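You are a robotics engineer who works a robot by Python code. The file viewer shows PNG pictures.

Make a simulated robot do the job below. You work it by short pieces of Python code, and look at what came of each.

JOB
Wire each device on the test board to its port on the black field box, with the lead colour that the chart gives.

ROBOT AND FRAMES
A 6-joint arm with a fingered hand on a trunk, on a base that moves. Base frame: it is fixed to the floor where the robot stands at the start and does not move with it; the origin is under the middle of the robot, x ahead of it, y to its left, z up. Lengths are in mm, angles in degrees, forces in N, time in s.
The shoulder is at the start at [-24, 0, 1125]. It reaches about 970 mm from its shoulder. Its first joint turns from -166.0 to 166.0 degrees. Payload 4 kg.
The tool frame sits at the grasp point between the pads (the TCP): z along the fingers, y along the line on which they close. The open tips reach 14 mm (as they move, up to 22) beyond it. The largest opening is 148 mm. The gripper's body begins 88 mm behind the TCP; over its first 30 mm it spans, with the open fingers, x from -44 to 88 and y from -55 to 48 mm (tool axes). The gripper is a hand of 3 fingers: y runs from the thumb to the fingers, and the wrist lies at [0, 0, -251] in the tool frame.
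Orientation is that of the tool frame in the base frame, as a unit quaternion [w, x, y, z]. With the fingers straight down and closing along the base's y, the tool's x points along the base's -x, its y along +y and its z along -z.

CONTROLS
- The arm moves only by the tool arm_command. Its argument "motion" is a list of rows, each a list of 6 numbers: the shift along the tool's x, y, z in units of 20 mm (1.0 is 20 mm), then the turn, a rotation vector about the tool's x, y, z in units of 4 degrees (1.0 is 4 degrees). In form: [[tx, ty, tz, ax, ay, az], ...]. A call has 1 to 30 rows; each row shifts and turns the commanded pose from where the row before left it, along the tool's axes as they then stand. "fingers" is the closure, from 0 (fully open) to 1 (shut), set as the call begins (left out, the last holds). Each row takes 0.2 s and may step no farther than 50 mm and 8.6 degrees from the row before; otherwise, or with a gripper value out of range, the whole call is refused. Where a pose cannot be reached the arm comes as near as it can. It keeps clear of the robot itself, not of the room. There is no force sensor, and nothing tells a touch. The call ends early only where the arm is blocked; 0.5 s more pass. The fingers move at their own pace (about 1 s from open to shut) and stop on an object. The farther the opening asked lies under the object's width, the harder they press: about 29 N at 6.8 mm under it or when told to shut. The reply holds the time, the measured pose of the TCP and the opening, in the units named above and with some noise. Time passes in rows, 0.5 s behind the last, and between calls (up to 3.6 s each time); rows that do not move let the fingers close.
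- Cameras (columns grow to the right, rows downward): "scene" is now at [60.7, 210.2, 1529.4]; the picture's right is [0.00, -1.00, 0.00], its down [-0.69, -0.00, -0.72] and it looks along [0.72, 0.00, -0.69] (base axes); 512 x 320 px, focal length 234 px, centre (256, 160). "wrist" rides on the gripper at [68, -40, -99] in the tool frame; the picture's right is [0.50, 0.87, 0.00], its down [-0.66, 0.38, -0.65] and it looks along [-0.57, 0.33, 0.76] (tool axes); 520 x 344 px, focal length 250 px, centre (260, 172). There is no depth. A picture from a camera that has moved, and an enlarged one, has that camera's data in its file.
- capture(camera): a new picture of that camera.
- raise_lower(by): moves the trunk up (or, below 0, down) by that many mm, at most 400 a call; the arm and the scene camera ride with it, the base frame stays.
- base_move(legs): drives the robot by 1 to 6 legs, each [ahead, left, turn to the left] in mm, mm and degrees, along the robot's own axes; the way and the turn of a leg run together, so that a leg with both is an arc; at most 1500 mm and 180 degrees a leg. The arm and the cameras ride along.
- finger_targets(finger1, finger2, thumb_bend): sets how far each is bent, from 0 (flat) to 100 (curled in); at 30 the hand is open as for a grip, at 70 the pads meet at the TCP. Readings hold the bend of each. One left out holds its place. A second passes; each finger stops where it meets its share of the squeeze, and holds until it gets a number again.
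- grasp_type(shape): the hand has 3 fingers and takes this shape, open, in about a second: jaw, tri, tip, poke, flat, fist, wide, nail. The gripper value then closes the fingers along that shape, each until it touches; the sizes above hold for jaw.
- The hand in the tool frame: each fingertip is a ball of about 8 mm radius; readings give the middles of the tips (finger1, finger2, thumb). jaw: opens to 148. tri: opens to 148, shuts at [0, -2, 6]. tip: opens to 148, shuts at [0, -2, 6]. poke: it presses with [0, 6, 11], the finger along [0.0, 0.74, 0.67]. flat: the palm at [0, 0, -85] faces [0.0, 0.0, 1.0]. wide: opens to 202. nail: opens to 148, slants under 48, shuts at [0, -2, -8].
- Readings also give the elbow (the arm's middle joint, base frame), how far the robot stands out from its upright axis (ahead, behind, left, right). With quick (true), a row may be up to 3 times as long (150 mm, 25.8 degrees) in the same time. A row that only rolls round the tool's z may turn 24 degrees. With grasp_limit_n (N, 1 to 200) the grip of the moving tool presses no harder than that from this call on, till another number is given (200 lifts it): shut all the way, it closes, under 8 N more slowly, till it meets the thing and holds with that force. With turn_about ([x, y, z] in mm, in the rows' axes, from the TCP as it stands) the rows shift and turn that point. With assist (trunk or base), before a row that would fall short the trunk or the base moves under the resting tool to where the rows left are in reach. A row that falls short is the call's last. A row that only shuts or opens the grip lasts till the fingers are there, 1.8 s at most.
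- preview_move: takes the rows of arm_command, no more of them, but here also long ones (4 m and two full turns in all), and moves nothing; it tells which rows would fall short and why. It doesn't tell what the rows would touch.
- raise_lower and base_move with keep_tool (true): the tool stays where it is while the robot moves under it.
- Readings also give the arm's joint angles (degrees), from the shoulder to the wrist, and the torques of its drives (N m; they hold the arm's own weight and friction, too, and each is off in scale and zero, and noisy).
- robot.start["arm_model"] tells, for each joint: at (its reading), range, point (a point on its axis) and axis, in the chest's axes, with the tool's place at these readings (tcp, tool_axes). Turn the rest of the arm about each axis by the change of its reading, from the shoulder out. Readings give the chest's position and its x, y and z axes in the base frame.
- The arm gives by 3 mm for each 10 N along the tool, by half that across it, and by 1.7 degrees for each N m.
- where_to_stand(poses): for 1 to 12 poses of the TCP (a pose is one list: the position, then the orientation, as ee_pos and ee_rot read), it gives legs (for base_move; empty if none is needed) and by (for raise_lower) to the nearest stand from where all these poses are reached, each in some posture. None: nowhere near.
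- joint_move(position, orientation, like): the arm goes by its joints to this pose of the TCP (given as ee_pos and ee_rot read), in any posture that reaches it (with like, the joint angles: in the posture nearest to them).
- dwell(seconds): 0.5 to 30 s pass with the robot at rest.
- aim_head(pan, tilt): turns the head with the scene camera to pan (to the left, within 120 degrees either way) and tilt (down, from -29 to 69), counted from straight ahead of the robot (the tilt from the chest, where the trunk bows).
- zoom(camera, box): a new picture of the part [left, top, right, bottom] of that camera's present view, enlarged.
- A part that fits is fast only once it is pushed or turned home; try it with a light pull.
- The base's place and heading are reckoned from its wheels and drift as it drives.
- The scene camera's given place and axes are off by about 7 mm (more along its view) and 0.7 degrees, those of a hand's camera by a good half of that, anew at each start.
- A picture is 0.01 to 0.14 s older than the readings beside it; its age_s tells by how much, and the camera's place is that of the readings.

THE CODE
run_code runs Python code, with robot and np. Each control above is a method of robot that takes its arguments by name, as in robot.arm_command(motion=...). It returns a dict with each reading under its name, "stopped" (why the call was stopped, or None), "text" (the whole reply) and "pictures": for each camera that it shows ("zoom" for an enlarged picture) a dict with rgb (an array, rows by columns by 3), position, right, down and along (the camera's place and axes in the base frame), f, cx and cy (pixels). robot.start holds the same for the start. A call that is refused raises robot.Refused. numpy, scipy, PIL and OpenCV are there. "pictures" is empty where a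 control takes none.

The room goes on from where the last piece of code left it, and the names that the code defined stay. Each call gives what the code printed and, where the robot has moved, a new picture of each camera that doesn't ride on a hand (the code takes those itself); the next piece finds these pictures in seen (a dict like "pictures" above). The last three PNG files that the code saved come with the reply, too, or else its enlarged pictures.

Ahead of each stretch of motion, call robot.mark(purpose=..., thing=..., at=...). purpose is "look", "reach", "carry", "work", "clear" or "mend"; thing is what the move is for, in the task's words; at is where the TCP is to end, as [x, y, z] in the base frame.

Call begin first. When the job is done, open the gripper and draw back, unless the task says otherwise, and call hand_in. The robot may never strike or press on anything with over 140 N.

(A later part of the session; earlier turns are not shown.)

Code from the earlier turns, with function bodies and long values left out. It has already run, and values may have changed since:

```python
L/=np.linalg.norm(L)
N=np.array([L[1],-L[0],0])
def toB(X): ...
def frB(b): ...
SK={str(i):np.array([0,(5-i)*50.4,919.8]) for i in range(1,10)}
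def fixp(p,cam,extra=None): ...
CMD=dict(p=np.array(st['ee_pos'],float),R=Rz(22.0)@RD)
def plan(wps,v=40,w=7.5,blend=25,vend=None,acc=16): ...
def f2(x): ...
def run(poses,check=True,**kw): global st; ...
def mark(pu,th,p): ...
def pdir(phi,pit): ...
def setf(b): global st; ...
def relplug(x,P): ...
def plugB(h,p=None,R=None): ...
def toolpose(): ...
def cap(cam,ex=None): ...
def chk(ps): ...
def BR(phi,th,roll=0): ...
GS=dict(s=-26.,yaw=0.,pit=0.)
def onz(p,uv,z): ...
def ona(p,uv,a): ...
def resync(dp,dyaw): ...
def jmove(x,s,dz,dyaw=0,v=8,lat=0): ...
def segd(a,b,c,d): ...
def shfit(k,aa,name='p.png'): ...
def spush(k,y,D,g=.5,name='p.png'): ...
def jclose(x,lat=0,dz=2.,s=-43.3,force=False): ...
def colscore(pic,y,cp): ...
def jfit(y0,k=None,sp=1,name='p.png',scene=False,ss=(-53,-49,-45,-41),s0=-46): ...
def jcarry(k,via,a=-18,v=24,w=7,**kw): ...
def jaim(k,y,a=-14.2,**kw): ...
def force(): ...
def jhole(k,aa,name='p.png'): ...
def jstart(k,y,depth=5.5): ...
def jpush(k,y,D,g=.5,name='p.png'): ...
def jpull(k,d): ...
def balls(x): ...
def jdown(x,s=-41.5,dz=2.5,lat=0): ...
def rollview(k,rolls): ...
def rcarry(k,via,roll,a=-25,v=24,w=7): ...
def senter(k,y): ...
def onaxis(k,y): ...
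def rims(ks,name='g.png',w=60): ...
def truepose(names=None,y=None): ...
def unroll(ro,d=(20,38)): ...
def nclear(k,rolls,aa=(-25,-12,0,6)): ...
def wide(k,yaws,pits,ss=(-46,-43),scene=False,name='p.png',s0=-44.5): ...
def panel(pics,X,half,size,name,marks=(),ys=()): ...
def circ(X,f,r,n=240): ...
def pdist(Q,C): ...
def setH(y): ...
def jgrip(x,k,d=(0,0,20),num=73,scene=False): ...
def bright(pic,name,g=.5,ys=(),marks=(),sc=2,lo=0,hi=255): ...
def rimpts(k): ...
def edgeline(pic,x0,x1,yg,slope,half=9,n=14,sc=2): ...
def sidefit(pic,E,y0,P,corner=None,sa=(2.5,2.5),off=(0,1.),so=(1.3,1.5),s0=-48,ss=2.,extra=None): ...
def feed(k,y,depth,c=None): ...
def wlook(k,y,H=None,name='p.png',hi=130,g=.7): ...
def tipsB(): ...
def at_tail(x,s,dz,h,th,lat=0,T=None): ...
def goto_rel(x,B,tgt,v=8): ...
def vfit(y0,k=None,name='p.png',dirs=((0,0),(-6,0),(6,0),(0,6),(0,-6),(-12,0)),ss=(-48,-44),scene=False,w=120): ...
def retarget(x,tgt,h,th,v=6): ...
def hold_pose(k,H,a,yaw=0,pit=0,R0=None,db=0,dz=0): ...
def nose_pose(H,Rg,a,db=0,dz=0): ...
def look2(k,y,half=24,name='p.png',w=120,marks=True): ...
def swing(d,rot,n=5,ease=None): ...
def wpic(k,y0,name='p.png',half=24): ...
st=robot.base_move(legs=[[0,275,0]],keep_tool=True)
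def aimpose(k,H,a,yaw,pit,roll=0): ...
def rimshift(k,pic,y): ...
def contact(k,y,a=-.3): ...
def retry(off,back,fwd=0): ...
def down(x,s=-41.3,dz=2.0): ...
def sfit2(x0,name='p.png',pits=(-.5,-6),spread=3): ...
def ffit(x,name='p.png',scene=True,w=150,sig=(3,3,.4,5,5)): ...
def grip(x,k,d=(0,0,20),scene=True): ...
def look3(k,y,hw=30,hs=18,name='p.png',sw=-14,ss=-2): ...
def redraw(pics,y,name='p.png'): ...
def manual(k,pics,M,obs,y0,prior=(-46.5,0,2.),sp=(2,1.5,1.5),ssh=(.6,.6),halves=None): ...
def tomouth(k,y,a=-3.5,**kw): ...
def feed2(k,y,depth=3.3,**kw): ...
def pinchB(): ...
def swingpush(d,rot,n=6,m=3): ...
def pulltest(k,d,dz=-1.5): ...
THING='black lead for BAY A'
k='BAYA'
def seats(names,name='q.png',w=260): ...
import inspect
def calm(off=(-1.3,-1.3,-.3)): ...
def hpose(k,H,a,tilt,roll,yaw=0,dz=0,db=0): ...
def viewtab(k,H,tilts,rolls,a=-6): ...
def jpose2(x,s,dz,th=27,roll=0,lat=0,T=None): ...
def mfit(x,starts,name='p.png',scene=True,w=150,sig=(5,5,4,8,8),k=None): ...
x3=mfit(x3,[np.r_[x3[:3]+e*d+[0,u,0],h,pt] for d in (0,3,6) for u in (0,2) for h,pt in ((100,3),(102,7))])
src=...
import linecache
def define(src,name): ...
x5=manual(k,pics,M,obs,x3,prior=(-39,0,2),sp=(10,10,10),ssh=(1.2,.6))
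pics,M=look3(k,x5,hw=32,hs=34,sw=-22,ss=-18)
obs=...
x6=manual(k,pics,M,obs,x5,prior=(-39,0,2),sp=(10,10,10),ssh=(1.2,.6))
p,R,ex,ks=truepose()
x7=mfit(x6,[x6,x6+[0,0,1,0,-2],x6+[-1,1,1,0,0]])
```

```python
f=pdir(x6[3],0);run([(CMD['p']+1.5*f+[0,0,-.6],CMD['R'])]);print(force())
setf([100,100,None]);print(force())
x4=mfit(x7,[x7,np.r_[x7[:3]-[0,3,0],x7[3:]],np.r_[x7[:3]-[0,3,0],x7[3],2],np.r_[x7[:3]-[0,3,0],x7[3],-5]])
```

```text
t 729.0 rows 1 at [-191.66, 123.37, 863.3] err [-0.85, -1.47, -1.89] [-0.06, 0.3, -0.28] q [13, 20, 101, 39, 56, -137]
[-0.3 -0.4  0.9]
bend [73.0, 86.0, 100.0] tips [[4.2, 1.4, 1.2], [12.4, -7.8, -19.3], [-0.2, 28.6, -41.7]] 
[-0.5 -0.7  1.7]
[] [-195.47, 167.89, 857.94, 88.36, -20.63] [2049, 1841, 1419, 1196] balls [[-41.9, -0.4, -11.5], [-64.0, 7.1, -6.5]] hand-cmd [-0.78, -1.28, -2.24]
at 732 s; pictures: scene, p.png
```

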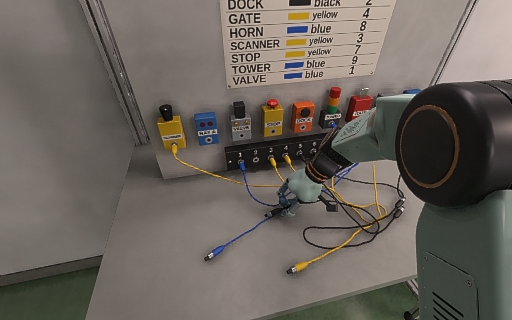

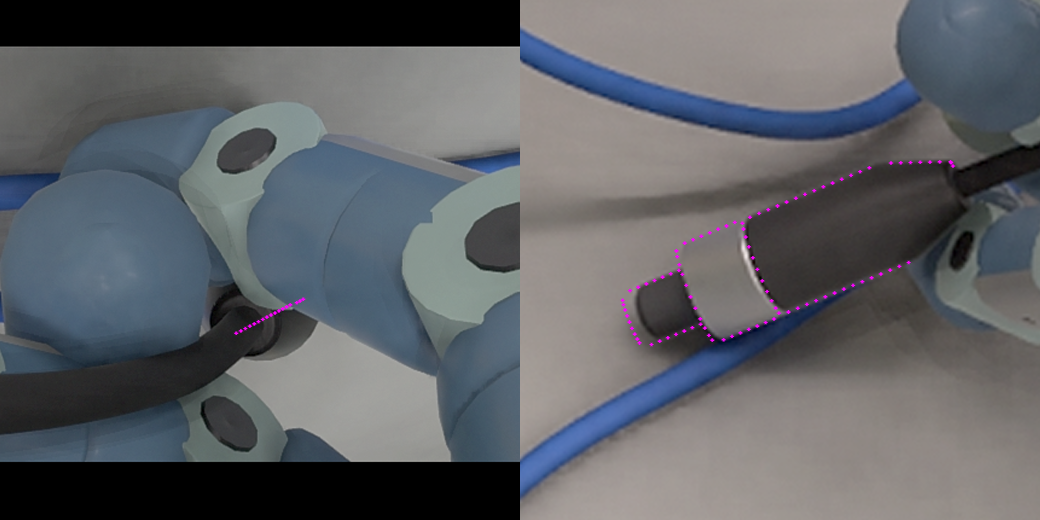

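```python
setf([62,62,None]);print(force())
x7=mfit(x7,[x7,np.r_[x7[:3]+[3,-3,-3],90,0],np.r_[x7[:3]+[6,-3,-4],92,0],np.r_[x7[:3]+[3,0,-3],95,-3],np.r_[x7[:3]+[6,2,-4],90,-3]])
z=robot.zoom(camera='scene',box=[245,180,335,240])['pictures']['zoom'];bright(z,'p1.png',.6,sc=2)
```

```text
bend [62.0, 63.0, 100.0] tips [[20.1, 10.5, 5.8], [-18.6, 11.3, 4.7], [-0.2, 28.6, -41.7]] 
[-0.4 -0.6  1.3]
[] [-200.13, 170.65, 863.52, 101.92, -0.37] [1071, 925, 679, 597, 559] balls [[-34.5, 20.6, -4.4], [-37.3, -17.2, 3.5]] hand-cmd [-0.82, -1.38, -2.15]
at 733 s; pictures: scene, p.png, p1.png
```

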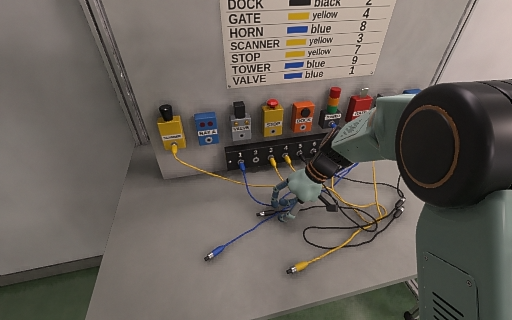

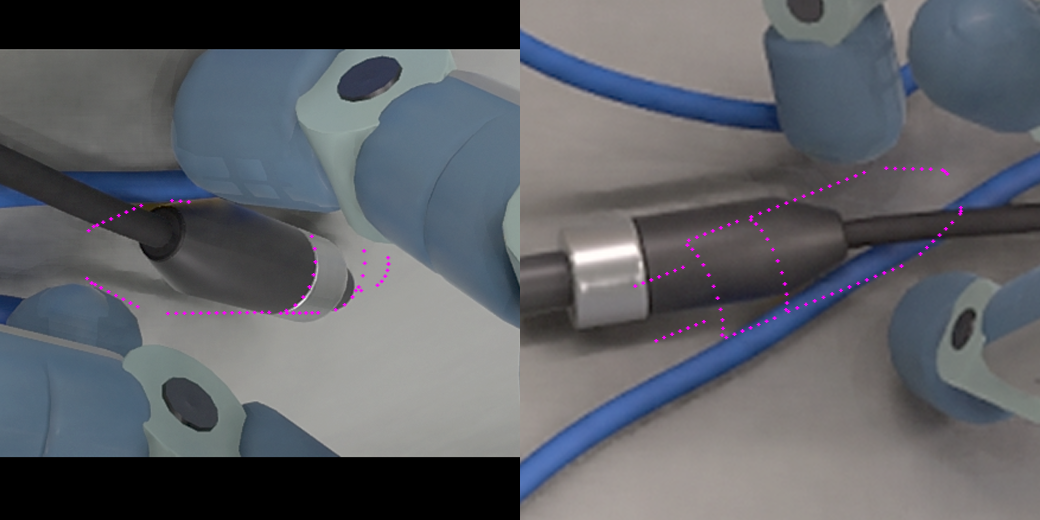

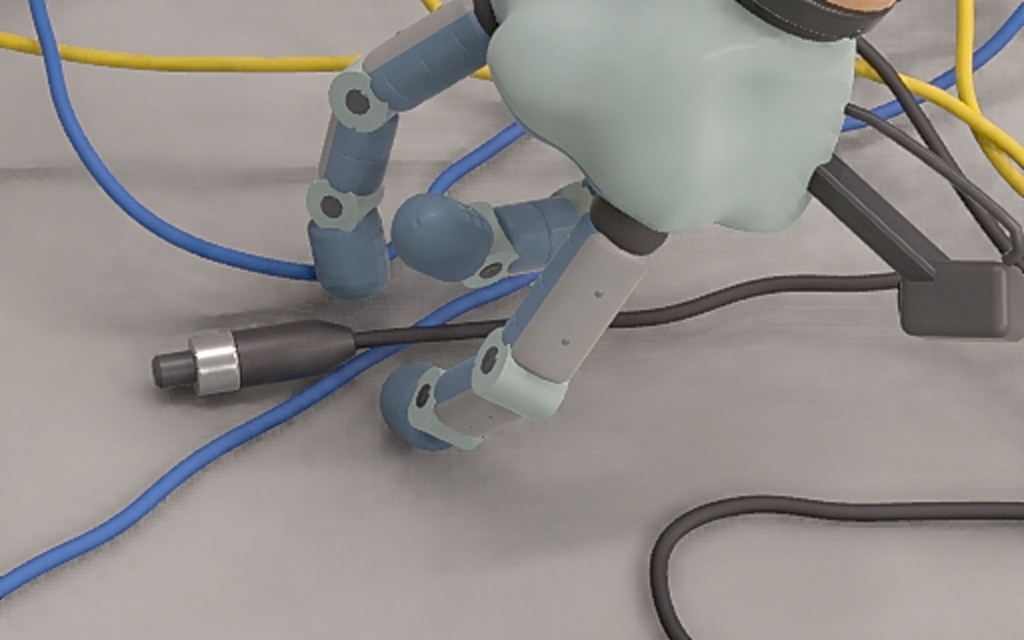

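```python
x=sfit2((-186,187,84),name='p.png')
zz=fixp(dict(robot.zoom(camera='scene',box=[245,180,335,240])['pictures']['zoom']),'scene',None)
print(zz['rgb'].shape)
for uv in [(0,583),(100,535),(165,487),(230,440),(290,408),(350,370),(400,345),(450,310),(520,280)]:
    P=onz(zz,(uv[0]/2,uv[1]/2),852.3);print(P,relplug(x,frB(P)).round(1))
for uv in [(130,203),(220,255),(300,272),(440,185),(510,135)]:
    P=onz(zz,(uv[0]/2,uv[1]/2),854);print(P,relplug(x,frB(P)).round(1))
print('ring chk',onz(zz,(195/2,363/2),857.3),onz(zz,(355/2,339/2),857.3))
p,R,ex,ks=truepose();print(relplug(x,p+np.array(st['fingertips'])[:2]@R.T).round(1))
```

```text
[-187.93, 188.51, 857.15, 87.2, 0.14] [2411, 2411, 2410, 2410] tail [-190.08, 144.57, 857.04]
(320, 512, 3)
[-238.   251.1  852.3] [60.  53.1 -5. ]
[-230.2  223.7  852.3] [33.1 44.  -4.9]
[-220.1  204.2  852.3] [14.1 32.9 -4.9]
[-209.8  184.1  852.3] [-5.5 21.7 -4.8]
[-203.7  165.9  852.3] [-23.4  14.6  -4.8]
[-195.4  146.7  852.3] [-42.2   5.4  -4.7]
[-190.5  130.9  852.3] [-57.7  -0.2  -4.7]
[-182.3  113.8  852.3] [-74.4  -9.3  -4.7]
[-176.8   91.3  852.3] [-96.6 -15.9  -4.6]
[-124.7  191.5  854. ] [  6.  -63.   -3.2]
[-149.6  171.1  854. ] [-15.5 -39.1  -3.1]
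[-160.8  150.9  854. ] [-36.3 -28.9  -3.1]
[-139.2  102.4  854. ] [-83.7 -52.9  -2.9]
[-125.3   75.9  854. ] [-109.4  -68.    -2.9]
ring chk [-187.1  187.9  857.3] [-189.5  143.7  857.3]
[[-57.1  22.5   2.4]
 [-50.1 -14.8  10.2]]
at 733 s; pictures: p.png
```

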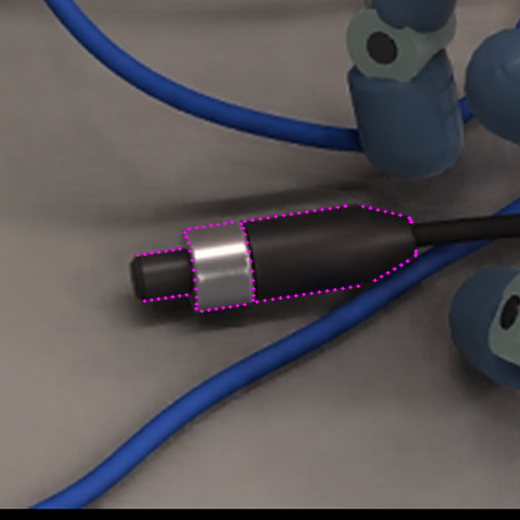

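```python
x=mfit(x,[x,x+[0,1,0,0,0]],sig=(4,4,.4,3,.5),name='p1.png')
T=np.array(st['fingertips'])[:2].mean(0)
p,R=toolpose();off=.85*N+1.4*L
pa,Ra=jpose2(np.r_[x[:2],857.3,x[3],0],15,3.2,27,0);pa+=off
ps=plan([(CMD['p']+[0,0,17],CMD['R']),(pa+[0,0,19],Ra),(pa+[0,0,4],Ra)],v=14,w=5,blend=8);chk(ps);run(ps)
GS['tq']=np.array(st['joint torques'])
x=mfit(x,[x,x+[0,1,0,0,0]],sig=(4,4,.4,3,.5))
```

```text
[] [-188.32, 188.48, 856.76, 86.74, -0.01] [4016, 4016] balls [[-57.2, 21.6, 2.6], [-49.9, -15.6, 10.5]] hand-cmd [-0.82, -1.38, -2.15]
q min [4, 18, 98, 34, 55, -136, 0] max [13, 20, 101, 38, 57, -111, 0]
t 735.4 rows 8 at [-186.23, 190.68, 863.5] err [0.44, -1.34, -0.5] [0.06, 0.29, -0.2] q [4, 21, 98, 35, 55, -112]
[] [-188.71, 188.62, 857.29, 86.77, -0.87] [3570, 3566] balls [[14.9, 17.6, 6.4], [14.9, -22.9, 6.3]] hand-cmd [0.44, -1.34, -0.5]
at 735 s; pictures: scene, p1.png, p.png
```

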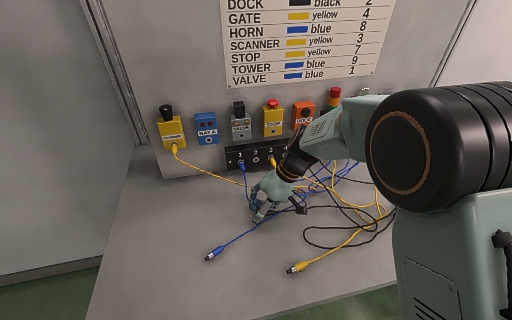

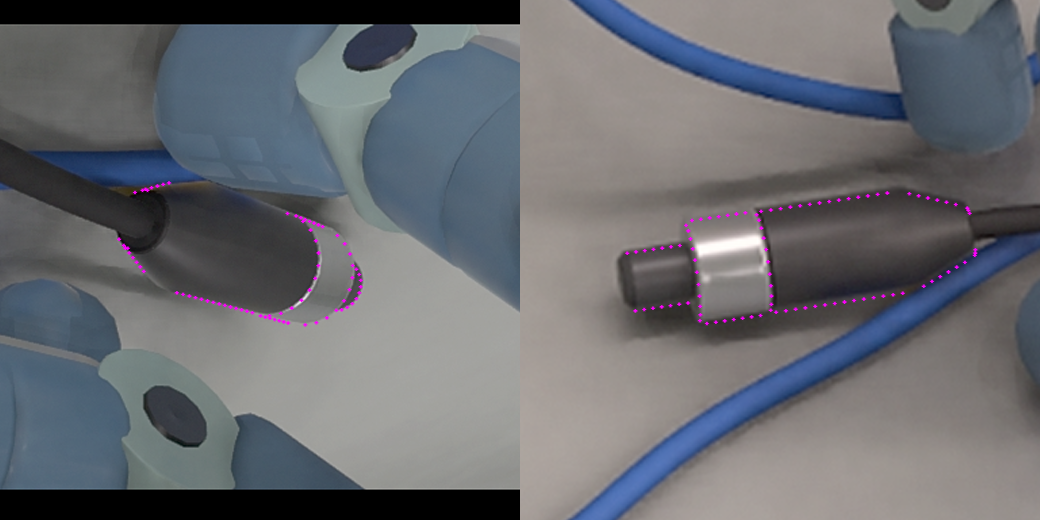

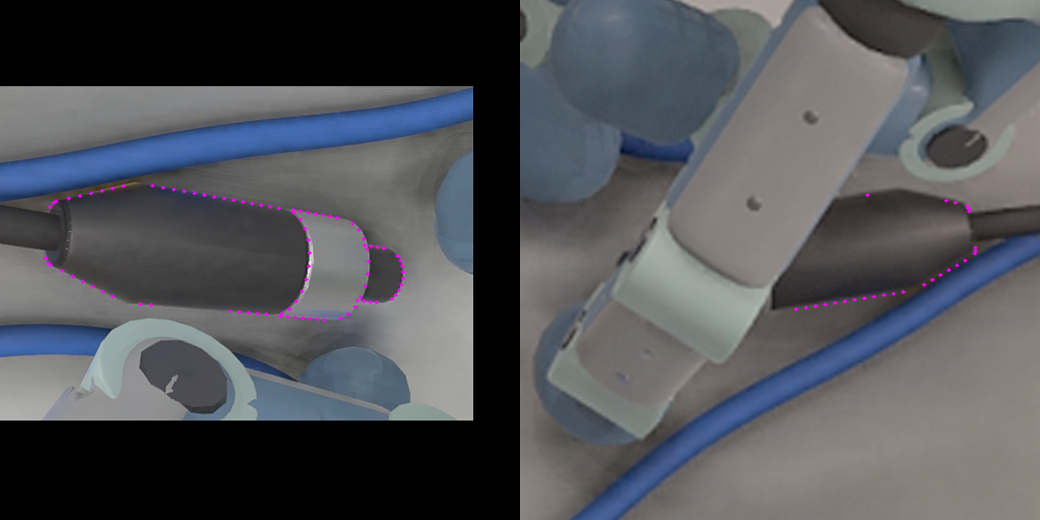

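```python
B=GS['B'].mean(0);f=pdir(x[3],0);l=pdir(x[3]+90,0);c0=CMD['p'].copy();R0=CMD['R']
at=lambda s,la,dz:(c0+(s-B[0])*f+(la-B[1])*l+[0,0,dz-B[2]],R0)
run(plan([at(12,.8,3.2),at(-48,.8,3.2)],v=9,blend=2)+plan.__call__([at(-48,.8,3.2)],v=9)[:0])
print(force(),st['fingertips'])
x=mfit(x,[x,x+[0,-2,0,0,0]],sig=(4,4,.4,3,.5))
```

```text
t 737.4 rows 8 at [-192.9, 130.22, 860.5] err [-0.34, -0.33, -0.12] [0.06, 0.31, -0.25] q [11, 21, 98, 35, 58, -119]
[-0.6 -1.1 -0.6] [[20.1, 11.5, 5.7], [-20.4, 10.7, 5.8], [-0.5, 28.7, -39.3]]
[] [-189.12, 186.22, 856.67, 89.09, -0.54] [1091, 1071] balls [[-42.8, 23.3, 4.2], [-45.3, -17.1, 3.5]] hand-cmd [-0.34, -0.33, -0.12]
at 738 s; pictures: scene, p.png
```

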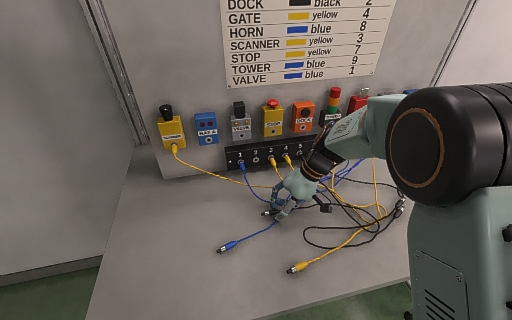

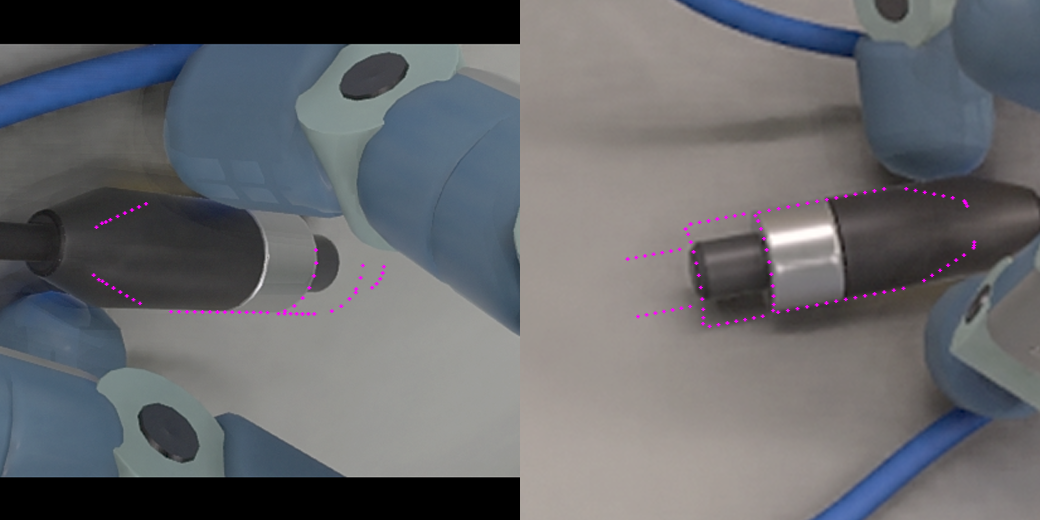

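```python
x=mfit(x+[0,-11,.5,0,0],[x+[0,-11,.5,0,0],x+[1,-12,.5,0,0]],sig=(4,4,.4,3,.5))
bright(cap('wrist'),'w.png',.6)
```

```text
[] [-189.06, 174.99, 856.88, 87.96, -0.08] [4132, 4129] balls [[-32.0, 23.0, 4.3], [-33.7, -17.5, 3.7]] hand-cmd [-0.34, -0.33, -0.12]
at 738 s; pictures: p.png, w.png
```

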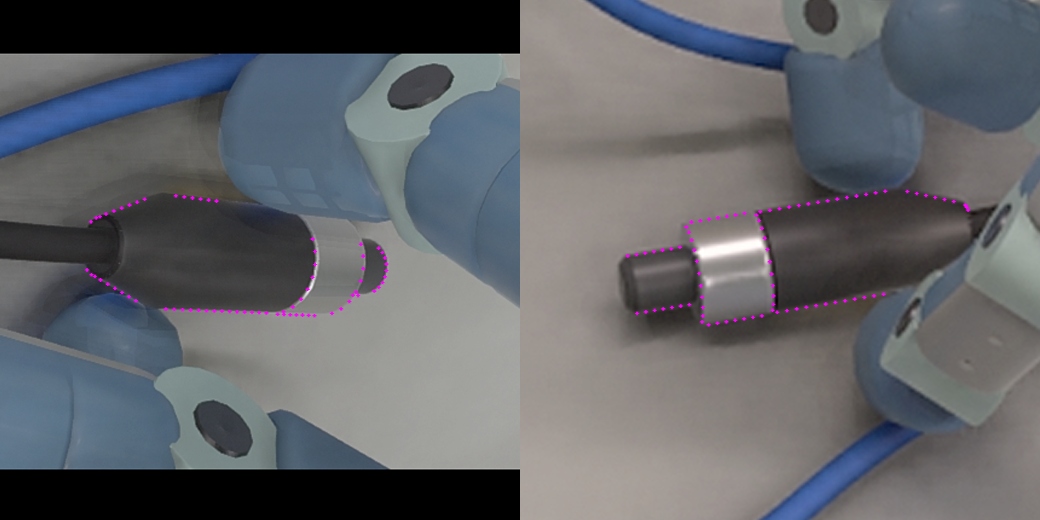

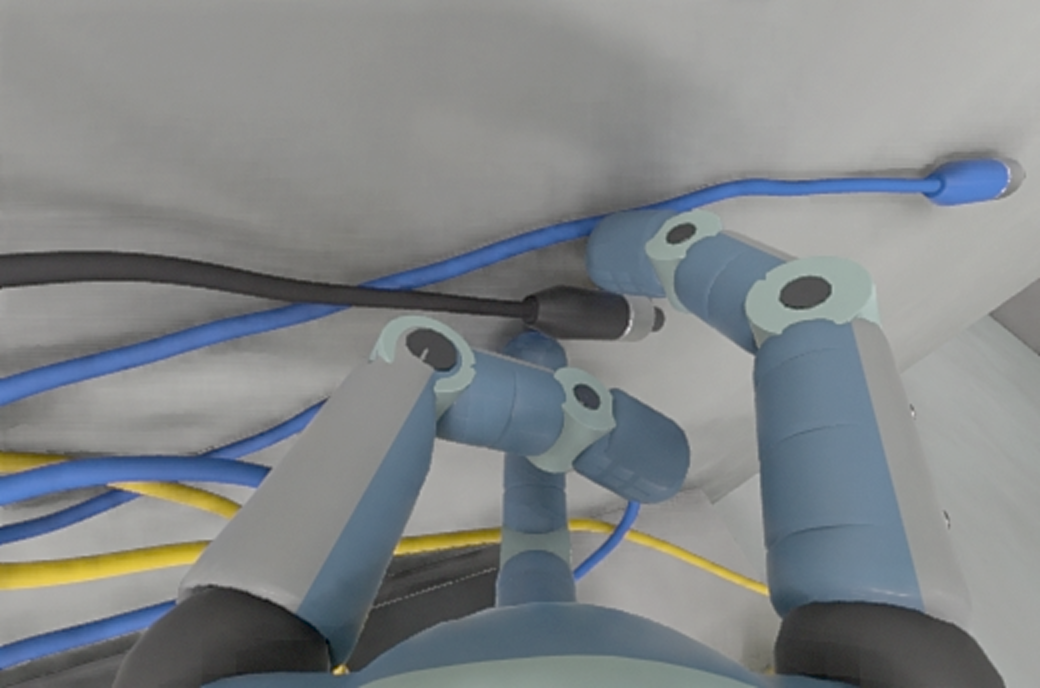

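```python
B=GS['B'].mean(0);f=pdir(x[3],0);l=pdir(x[3]+90,0)
run([(CMD['p']+(-36.2-B[0])*f-B[1]*l+[0,0,0],CMD['R'])]);setf([66,66,None])
run([(CMD['p']+[0,0,-1.0],CMD['R'])]);print(force(),st['fingertips'])
x3=mfit(x,[x,x+[0,-2,0,0,0]],sig=(4,4,.4,3,.5))
```

```text
t 738.8 rows 1 at [-191.36, 126.8, 860.7] err [-0.27, -0.01, -0.14] [0.03, 0.32, -0.28] q [12, 22, 98, 35, 59, -119]
bend [66.0, 69.0, 100.0] tips [[12.5, 7.9, 6.3], [-13.7, 2.8, 2.7], [-0.5, 28.7, -39.3]] 
t 741.1 rows 1 at [-192.04, 127.51, 860.8] err [-1.21, 0.23, 1.61] [0.15, 0.27, -0.25] q [12, 21, 98, 35, 59, -119]
[-0.2 -1.4 -7. ] [[12.5, 7.9, 6.3], [-9.7, 4.5, 2.9], [-0.5, 28.7, -39.3]]
[] [-187.07, 175.56, 856.8, 84.59, 0.03] [818, 709] balls [[-39.4, 13.3, 3.0], [-43.3, -9.1, 4.4]] hand-cmd [-1.21, 0.23, 1.61]
at 741 s; pictures: scene, p.png
```

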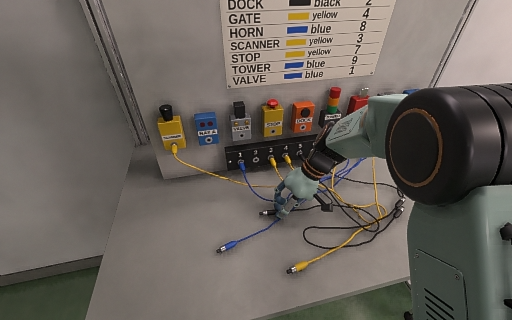

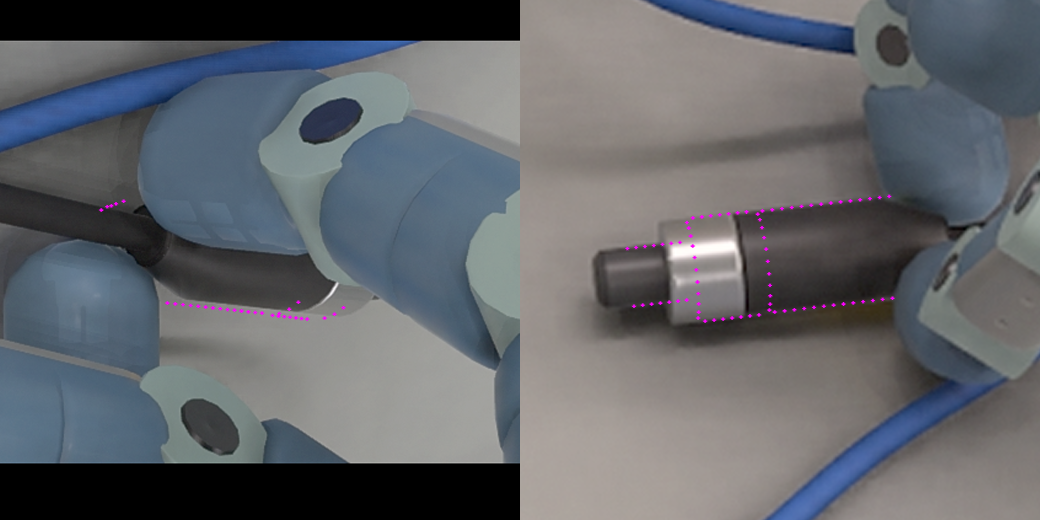

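```python
run([(CMD['p']+[0,0,5.5],CMD['R'])]);setf([66,66,None]);print(force());GS['tq']=np.array(st['joint torques'])
x=mfit(x3+[0,3.5,0,0,0],[x3+[0,3.5,.3,0,0],x3+[0,2,.3,-2,0],x3+[0,5,.3,2,0]],sig=(4,4,.4,3,.5))
```

```text
t 741.8 rows 1 at [-191.25, 125.47, 865.2] err [-0.91, -1.04, -0.35] [0.07, 0.37, -0.26] q [12, 21, 98, 34, 59, -118]
bend [66.0, 66.0, 100.0] tips [[14.0, 7.9, 6.3], [-13.4, 7.0, 6.5], [0.1, 29.4, -37.8]] 
[-0.4 -0.1  0.2]
[] [-186.0, 179.76, 857.53, 83.18, -0.56] [3203, 3200, 3200] balls [[-45.3, 13.9, 5.3], [-44.5, -13.5, 4.6]] hand-cmd [-0.89, -0.98, -0.39]
at 743 s; pictures: scene, p.png
```

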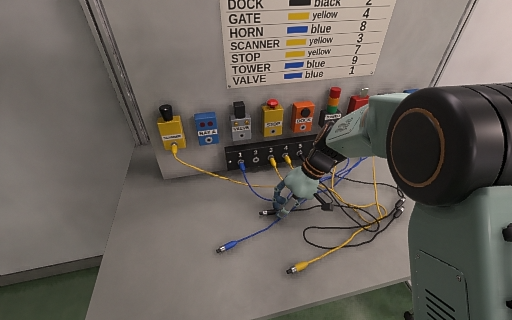

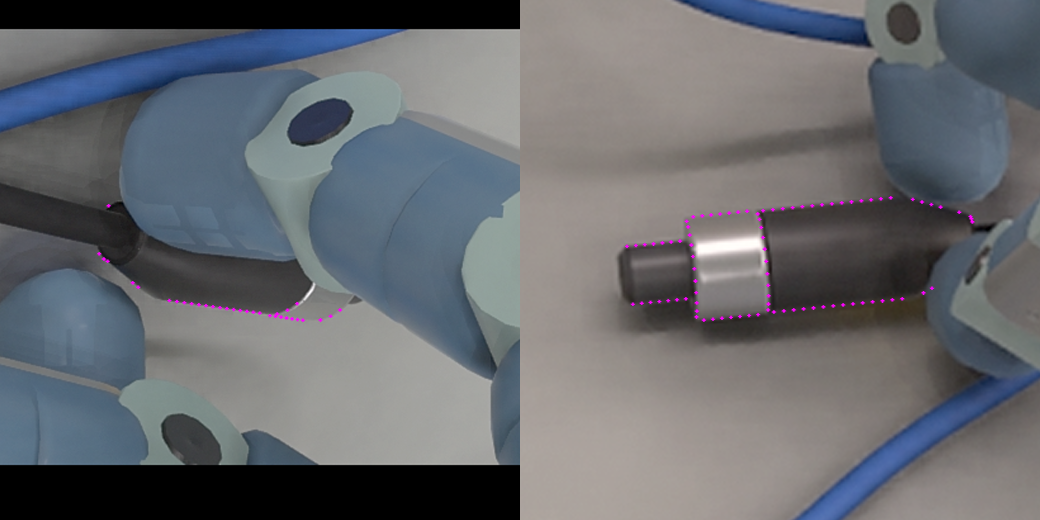

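```python
def goto2(x,B,tgt,tilt=27,roll=0,v=5):
    T=np.array(st['fingertips'])[:2].mean(0);c=CMD['p']+CMD['R']@T
    f=pdir(*x[3:5]);l=pdir(x[3]+90,0);d=np.stack([f,l,np.cross(f,l)],1)@(np.array(tgt)-B);Rg=BR(x[3],tilt,roll);pg=c+d-Rg@T
    run(plan(([(pg-[0,0,d[2]*.5],Rg)] if d[2]<-5 else [])+[(pg,Rg)],v=v,w=3,blend=2));print('F',force(),st['fingertips'],st['bend'])
goto2(x,GS['B'].mean(0),(-38.8,0,2.3))
x3=mfit(x,[x,x+[0,2,0,0,0]],sig=(4,4,.4,3,.5))
```

```text
t 744.0 rows 2 at [-190.57, 130.37, 862.4] err [-0.08, -2.15, -0.45] [0.16, 0.31, -0.01] q [11, 20, 99, 36, 57, -116]
F [ 0.   0.5 -1.3] [[14.0, 7.9, 6.3], [-12.7, 8.6, 5.8], [-0.2, 27.6, -38.1]] [66.0, 66.0, 100.0]
[] [-184.94, 180.56, 856.74, 84.22, -0.64] [2832, 2832] balls [[-40.2, 14.5, 3.3], [-40.3, -12.2, 3.9]] hand-cmd [-0.08, -2.15, -0.45]
at 745 s; pictures: scene, p.png
```

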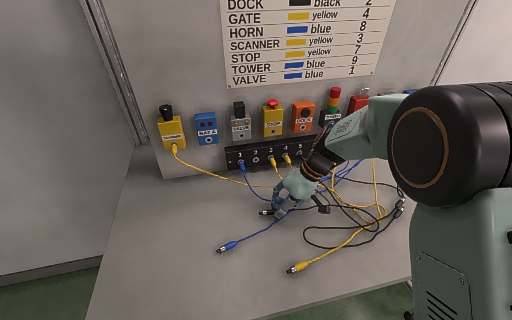

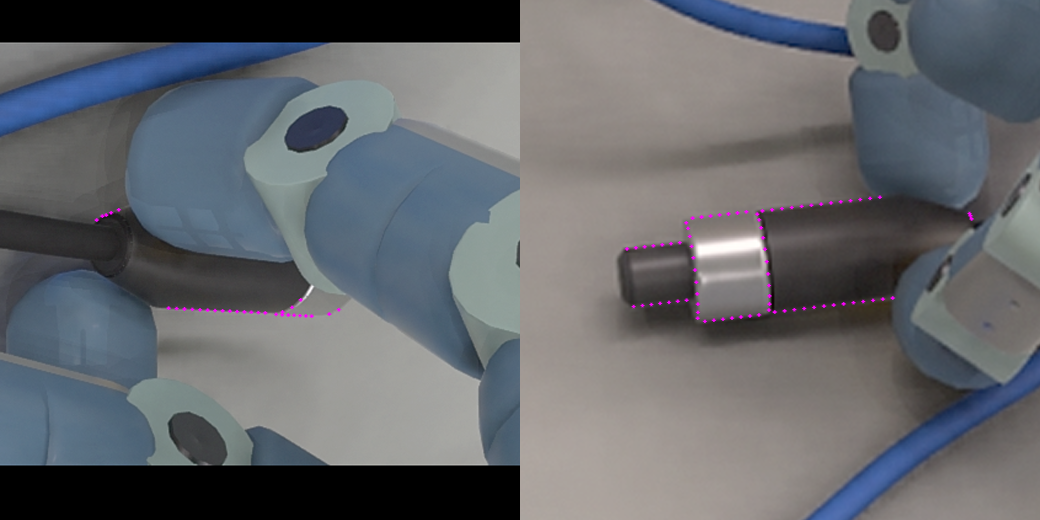

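```python
f=pdir(x3[3],0);l=pdir(x3[3]+90,0)
run([(CMD['p']+1.7*f-.3*l+[0,0,-.2],CMD['R'])]);print(force(),st['fingertips'])
setf([100,100,None]);print(force())
x4=mfit(x3,[x3,x3+[0,-2,0,0,0],x3+[0,-4,0,0,2]],sig=(4,4,1,4,4))
```

```text
t 745.2 rows 1 at [-189.98, 132.93, 861.3] err [-0.09, -1.49, -0.5] [0.09, 0.3, -0.04] q [11, 20, 99, 36, 57, -116]
[ 0.6  1.1 -2.3] [[13.5, 7.5, 5.8], [-12.7, 8.6, 5.8], [-0.2, 29.4, -38.4]]
bend [76.0, 68.0, 100.0] tips [[0.5, -4.7, -2.9], [-11.8, 4.6, 5.4], [-0.9, 28.4, -40.4]] 
[ 0.  -0.5 -4.1]
[] [-186.87, 178.26, 856.73, 84.93, 2.93] [-221, -234, -361] balls [[-50.2, 0.7, 9.0], [-38.7, -12.0, 5.2]] hand-cmd [-0.75, -1.1, 0.02]
at 747 s; pictures: scene, p.png
```

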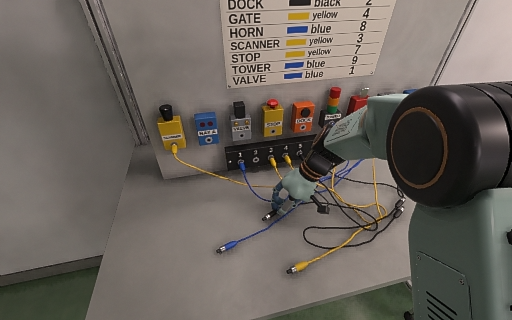

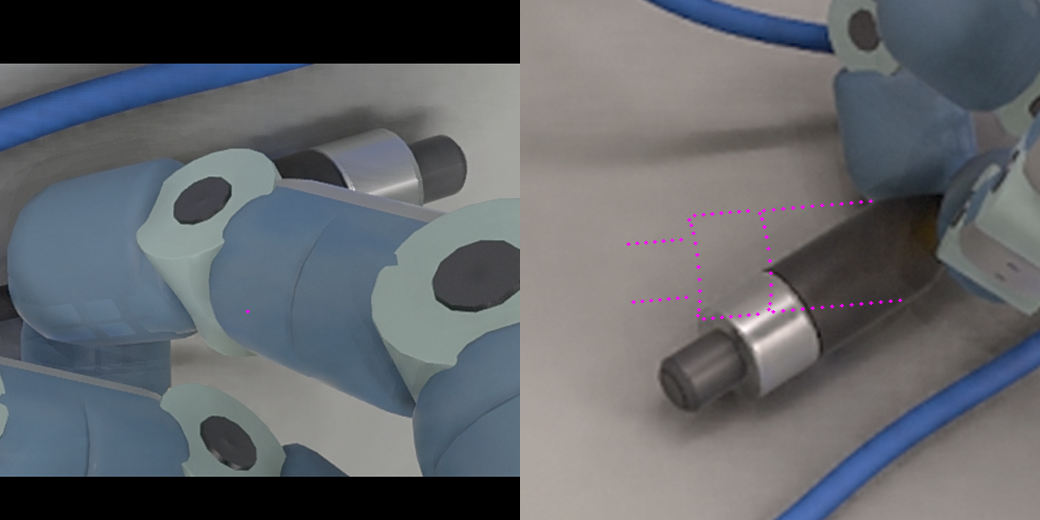

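```python
setf([65,65,None]);run([(CMD['p']+[0,0,6],CMD['R'])]);print(force(),st['fingertips']);GS['tq']=np.array(st['joint torques'])
x=mfit(np.array([-200,175,857.3,105,-.5]),[[a,b,857.3,h,-.5] for a,b,h in ((-203,173,110),(-200,176,105),(-197,178,100),(-193,178,95),(-190,180,90),(-203,178,108))],sig=(6,6,.4,6,.5))
```

```text
bend [60.0, 65.0, 100.0] tips [[24.8, 8.2, 5.9], [-15.5, 7.6, 5.5], [-0.9, 28.4, -40.4]] 
t 748.7 rows 1 at [-190.68, 133.32, 867.1] err [-0.9, -0.86, -1.37] [-0.02, 0.42, 0.01] q [11, 20, 99, 36, 57, -116]
[-0.4 -0.5  0.6] [[23.4, 3.1, 2.9], [-15.5, 7.6, 5.5], [0.5, 27.4, -38.1]]
[] [-191.13, 185.69, 856.1, 94.33, -0.05] [3202, 1635, 875, 156, -187] balls [[-43.5, 26.0, 10.2], [-45.9, -13.2, 9.6]] hand-cmd [-0.9, -0.86, -1.37]
at 749 s; pictures: scene, p.png
```

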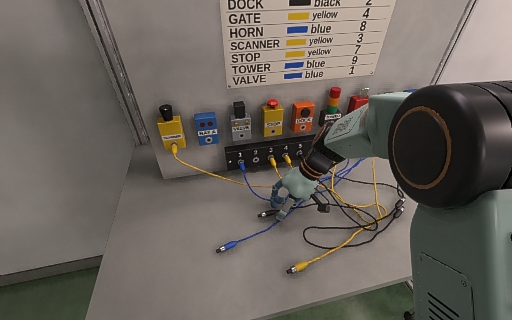

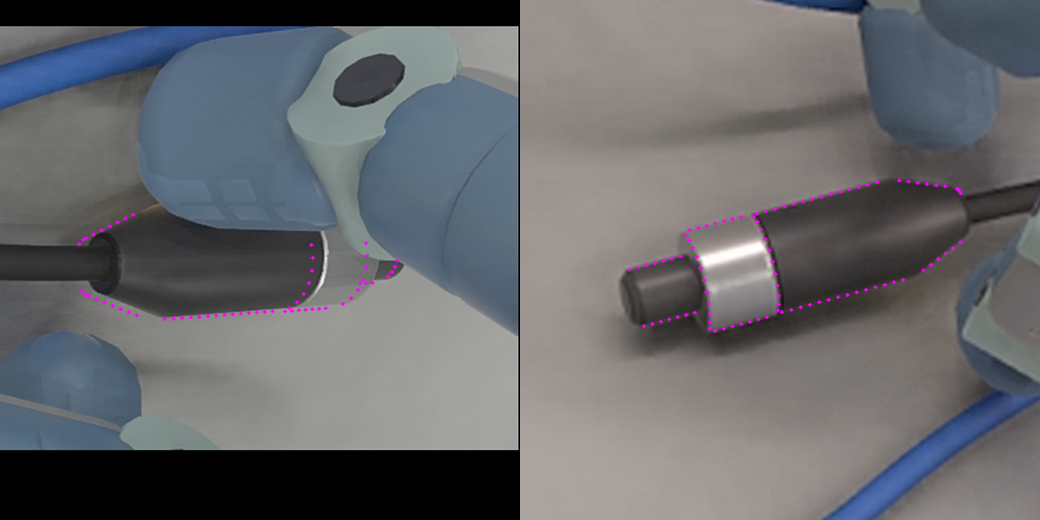

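```python
setf([66,66,None]);print(force())
x=mfit(x+[0,1,1.2,0,0],[x+[0,1,1.2,0,0],x+[-1,2,1.2,0,0]],sig=(4,4,.4,3,.5))
```

```text
bend [66.0, 66.0, 99.0] tips [[13.2, 8.4, 5.6], [-13.6, 8.0, 6.2], [0.5, 27.4, -38.1]] 
[ 0.4  0.6 -0.7]
[] [-191.84, 185.98, 857.17, 93.96, 0.13] [2212, 2212] balls [[-40.1, 13.8, 9.3], [-45.2, -12.5, 8.4]] hand-cmd [-0.79, -0.89, -1.23]
at 750 s; pictures: scene, p.png
```

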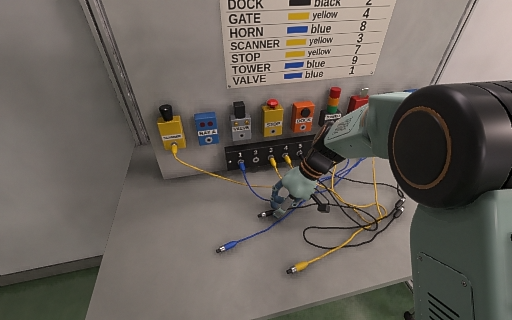

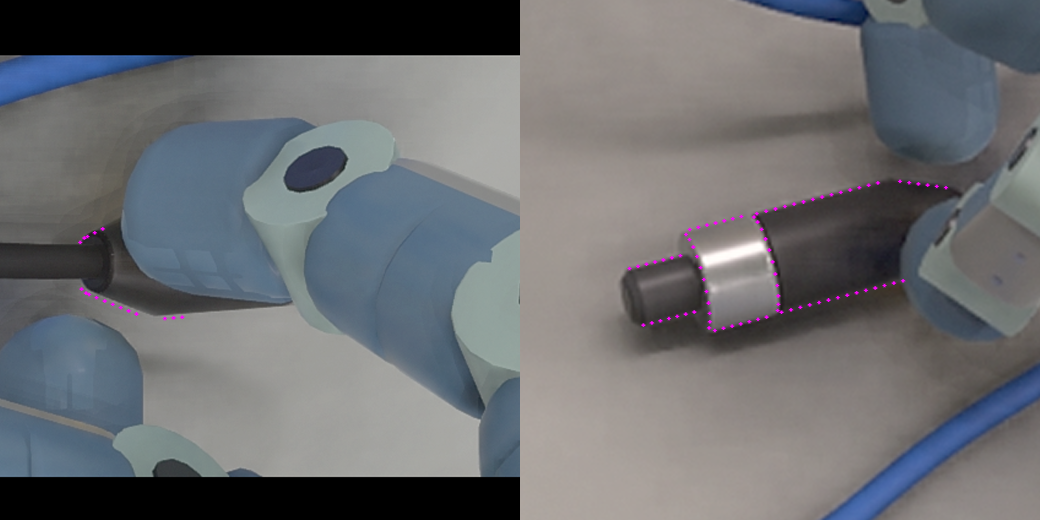

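```python
B=GS['B'].mean(0);zc=toB(CMD['p'])[2];print(zc,B)
goto2(x,B,(-38.8,0,B[2]-(zc-863.2)))
x3=mfit(x,[x,x+[0,2,0,0,0]],sig=(4,4,.4,3,.5))
```

```text
868.6982737386066 [-42.6   0.6   8.9]
t 750.9 rows 4 at [-189.55, 138.04, 862.2] err [-1.95, -0.18, -0.53] [0.09, 0.16, -0.38] q [10, 23, 95, 32, 62, -122]
F [-0.5  0.2 -0.9] [[13.0, 7.3, 5.9], [-13.6, 8.0, 6.2], [0.5, 27.4, -38.1]] [66.0, 66.0, 100.0]
[] [-192.27, 186.24, 857.55, 93.44, -0.16] [2803, 2800] balls [[-39.2, 13.5, 3.1], [-38.3, -13.1, 3.1]] hand-cmd [-1.95, -0.18, -0.53]
at 751 s; pictures: scene, p.png
```

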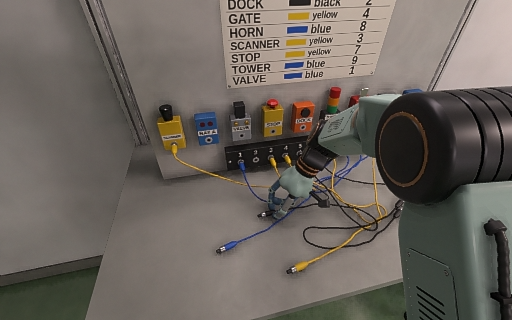

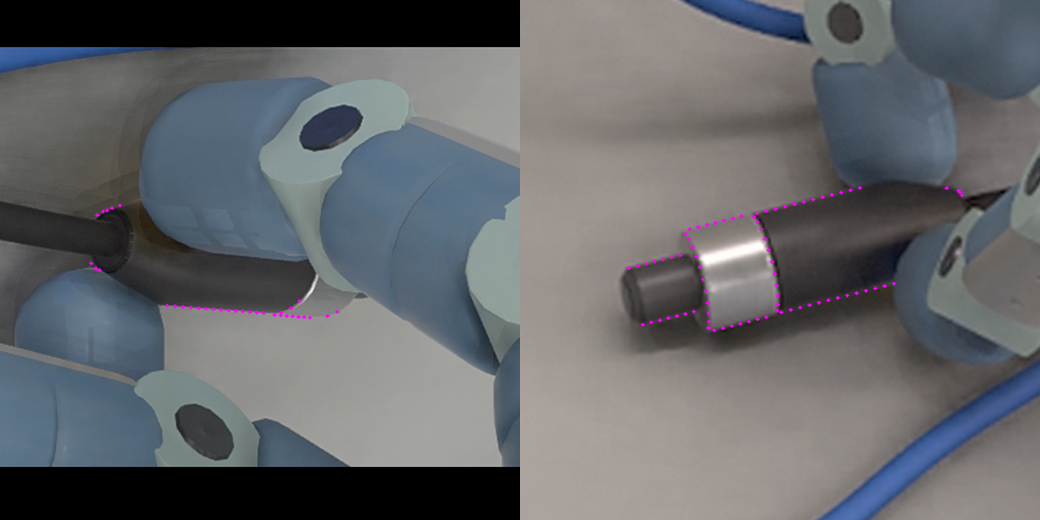

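```python
setf([69,69,None]);print(force())
b=st['bend']
if abs(b[0]-b[1])<=1.01:
    setf([100,100,None]);print(force())
x4=mfit(x3,[x3,x3+[0,-2,0,0,0],x3+[0,-4,0,0,2]],sig=(4,4,1,4,4))
```

```text
bend [67.0, 67.0, 100.0] tips [[9.8, 6.6, 7.3], [-11.3, 7.1, 6.9], [-0.6, 27.4, -39.3]] 
[-0.2  1.2 -3.7]
bend [71.0, 71.0, 100.0] tips [[8.4, 0.7, 2.8], [-8.7, 2.4, 4.1], [0.1, 28.2, -40.6]] 
[-0.  -0.3 -3. ]
[] [-189.45, 185.48, 857.45, 94.45, 7.31] [2615, 2608, 2607] balls [[-44.6, 11.5, 9.2], [-42.8, -5.7, 8.5]] hand-cmd [-0.98, -0.23, -0.17]
at 753 s; pictures: scene, p.png
```

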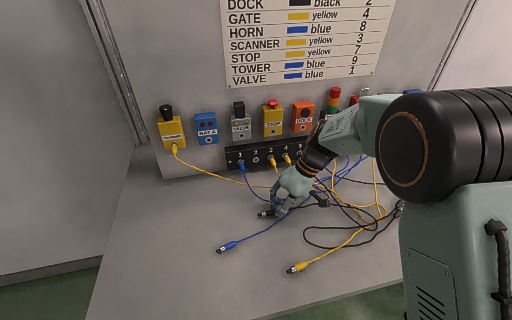

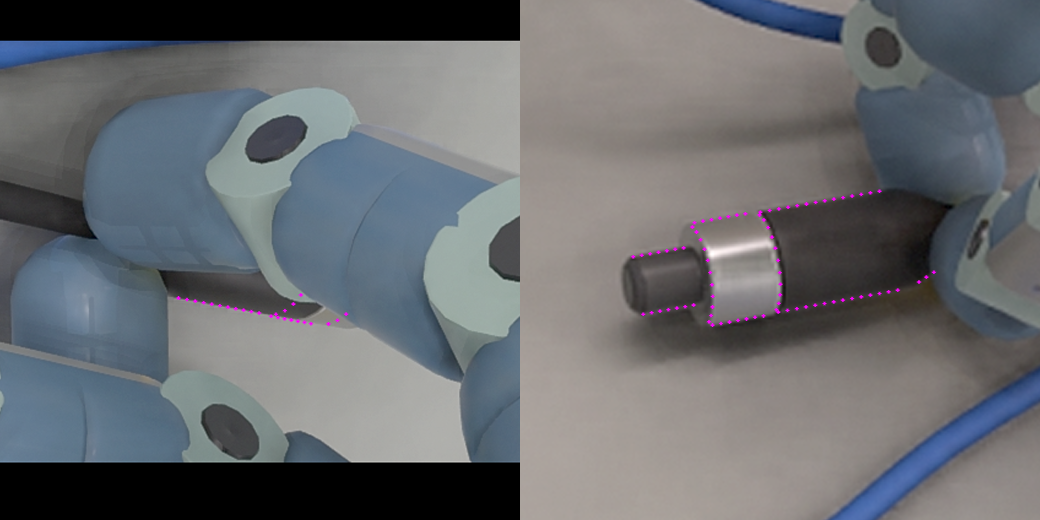

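```python
mark('carry',THING,frB(SK[k]+[-62,0,0]));p,R=toolpose();xx=np.r_[x4[:2]+[-2,0],859.5,x4[3],3.];H=((frB(xx[:3])-p)@R,pdir(*xx[3:5])@R)
run(plan([(CMD['p']-2*N+[0,0,20],CMD['R'])],v=8));p,R=toolpose();print(st['fingertips'],st['bend'])
y=vfit(plugB(H,p,R),dirs=((0,0),(0,-5),(4,0),(-4,0),(0,4)),ss=(-46,),scene=True)
```

```text
t 754.3 rows 3 at [-189.03, 137.72, 882.1] err [0.01, -0.32, -0.73] [-0.1, 0.06, -0.46] q [10, 21, 94, 32, 64, -120]
[[7.4, 1.0, 3.4], [-7.9, 1.9, 4.7], [0.1, 28.2, -40.6]] [71.0, 71.0, 100.0]
[] sc [3397, 3393, 3392, 3181] inl 104/105 sd [0.13, 0.08, 0.16, 0.43, 0.55] balls [[-46.1, 8.1, 6.0], [-44.9, -7.2, 5.1]] in hand: yaw 0.6 tilt 20.6 | ang [94.1, 6.3] [-192.65, 186.76, 878.99] [[7.4, 1.0, 3.4], [-7.9, 1.9, 4.7]] [71.0, 71.0, 100.0]
at 754 s; pictures: scene, p.png
```

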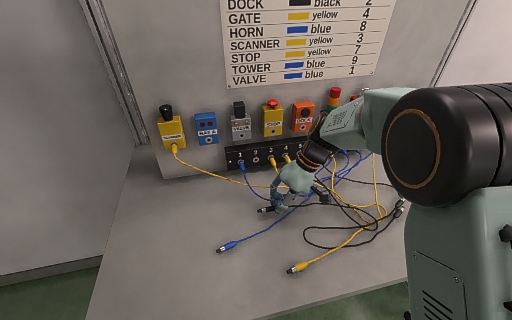

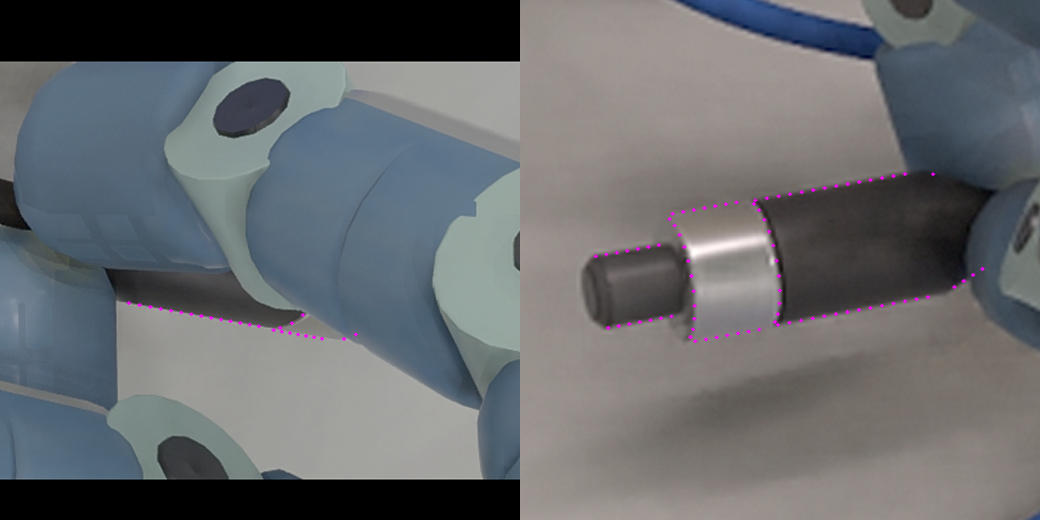

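```python
mark('mend',THING,CMD['p']-[0,0,17])
run(plan([(CMD['p']+[0,0,-16.5],CMD['R'])],v=7));setf([66,66,None]);GS['tq']=np.array(st['joint torques'])
x=mfit(np.r_[y[:2],857.3,y[3],-.5],[np.r_[y[0]+u,y[1]+v,857.3,y[3],-.5] for u in (-2,2) for v in (-2,1,4)],sig=(5,5,.6,5,3));print(toB(CMD['p']))
```

```text
t 755.2 rows 3 at [-190.12, 137.41, 866.3] err [-0.78, -0.64, -0.31] [-0.03, 0.15, -0.38] q [10, 22, 95, 32, 62, -122]
bend [66.0, 66.0, 100.0] tips [[13.8, 7.1, 5.4], [-14.3, 7.7, 4.7], [0.1, 28.2, -40.6]] 
[] [-193.01, 188.29, 857.61, 93.11, -0.27] [3427, 3426, 3424, 3424, 3423] balls [[-42.1, 14.3, 7.3], [-41.7, -13.8, 8.2]] hand-cmd [-0.84, -0.61, 0.0]
[-189.9  138.2  866.7]
at 757 s; pictures: scene, p.png
```

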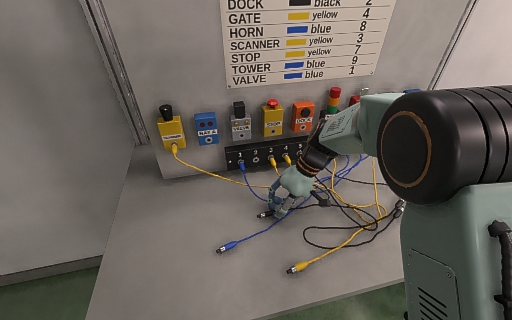

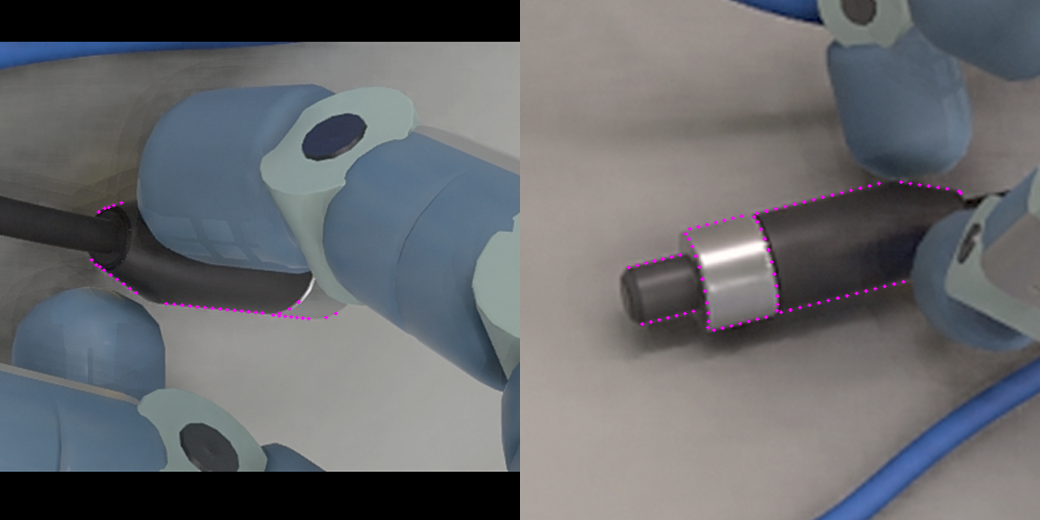

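```python
B=GS['B'].mean(0);zc=toB(CMD['p'])[2]
goto2(x,B,(-40.2,0,B[2]-(zc-861.7)))
x3=mfit(x,[x,x+[0,2,0,0,0]],sig=(4,4,.6,3,3));print(toB(CMD['p']))
```

```text
t 757.4 rows 2 at [-191.4, 139.32, 862.8] err [-0.87, -0.93, 1.12] [0.14, 0.01, -0.11] q [10, 23, 95, 33, 62, -122]
F [-0.5  0.8 -4. ] [[14.0, 8.5, 5.4], [-12.1, 7.9, 5.7], [-0.1, 27.7, -38.0]] [66.0, 66.0, 100.0]
[] [-192.99, 188.32, 857.5, 93.01, 0.15] [2458, 2451] balls [[-39.4, 14.3, 4.5], [-39.8, -11.8, 3.9]] hand-cmd [-0.87, -0.93, 1.12]
[-189.8  139.9  861.7]
at 758 s; pictures: scene, p.png
```

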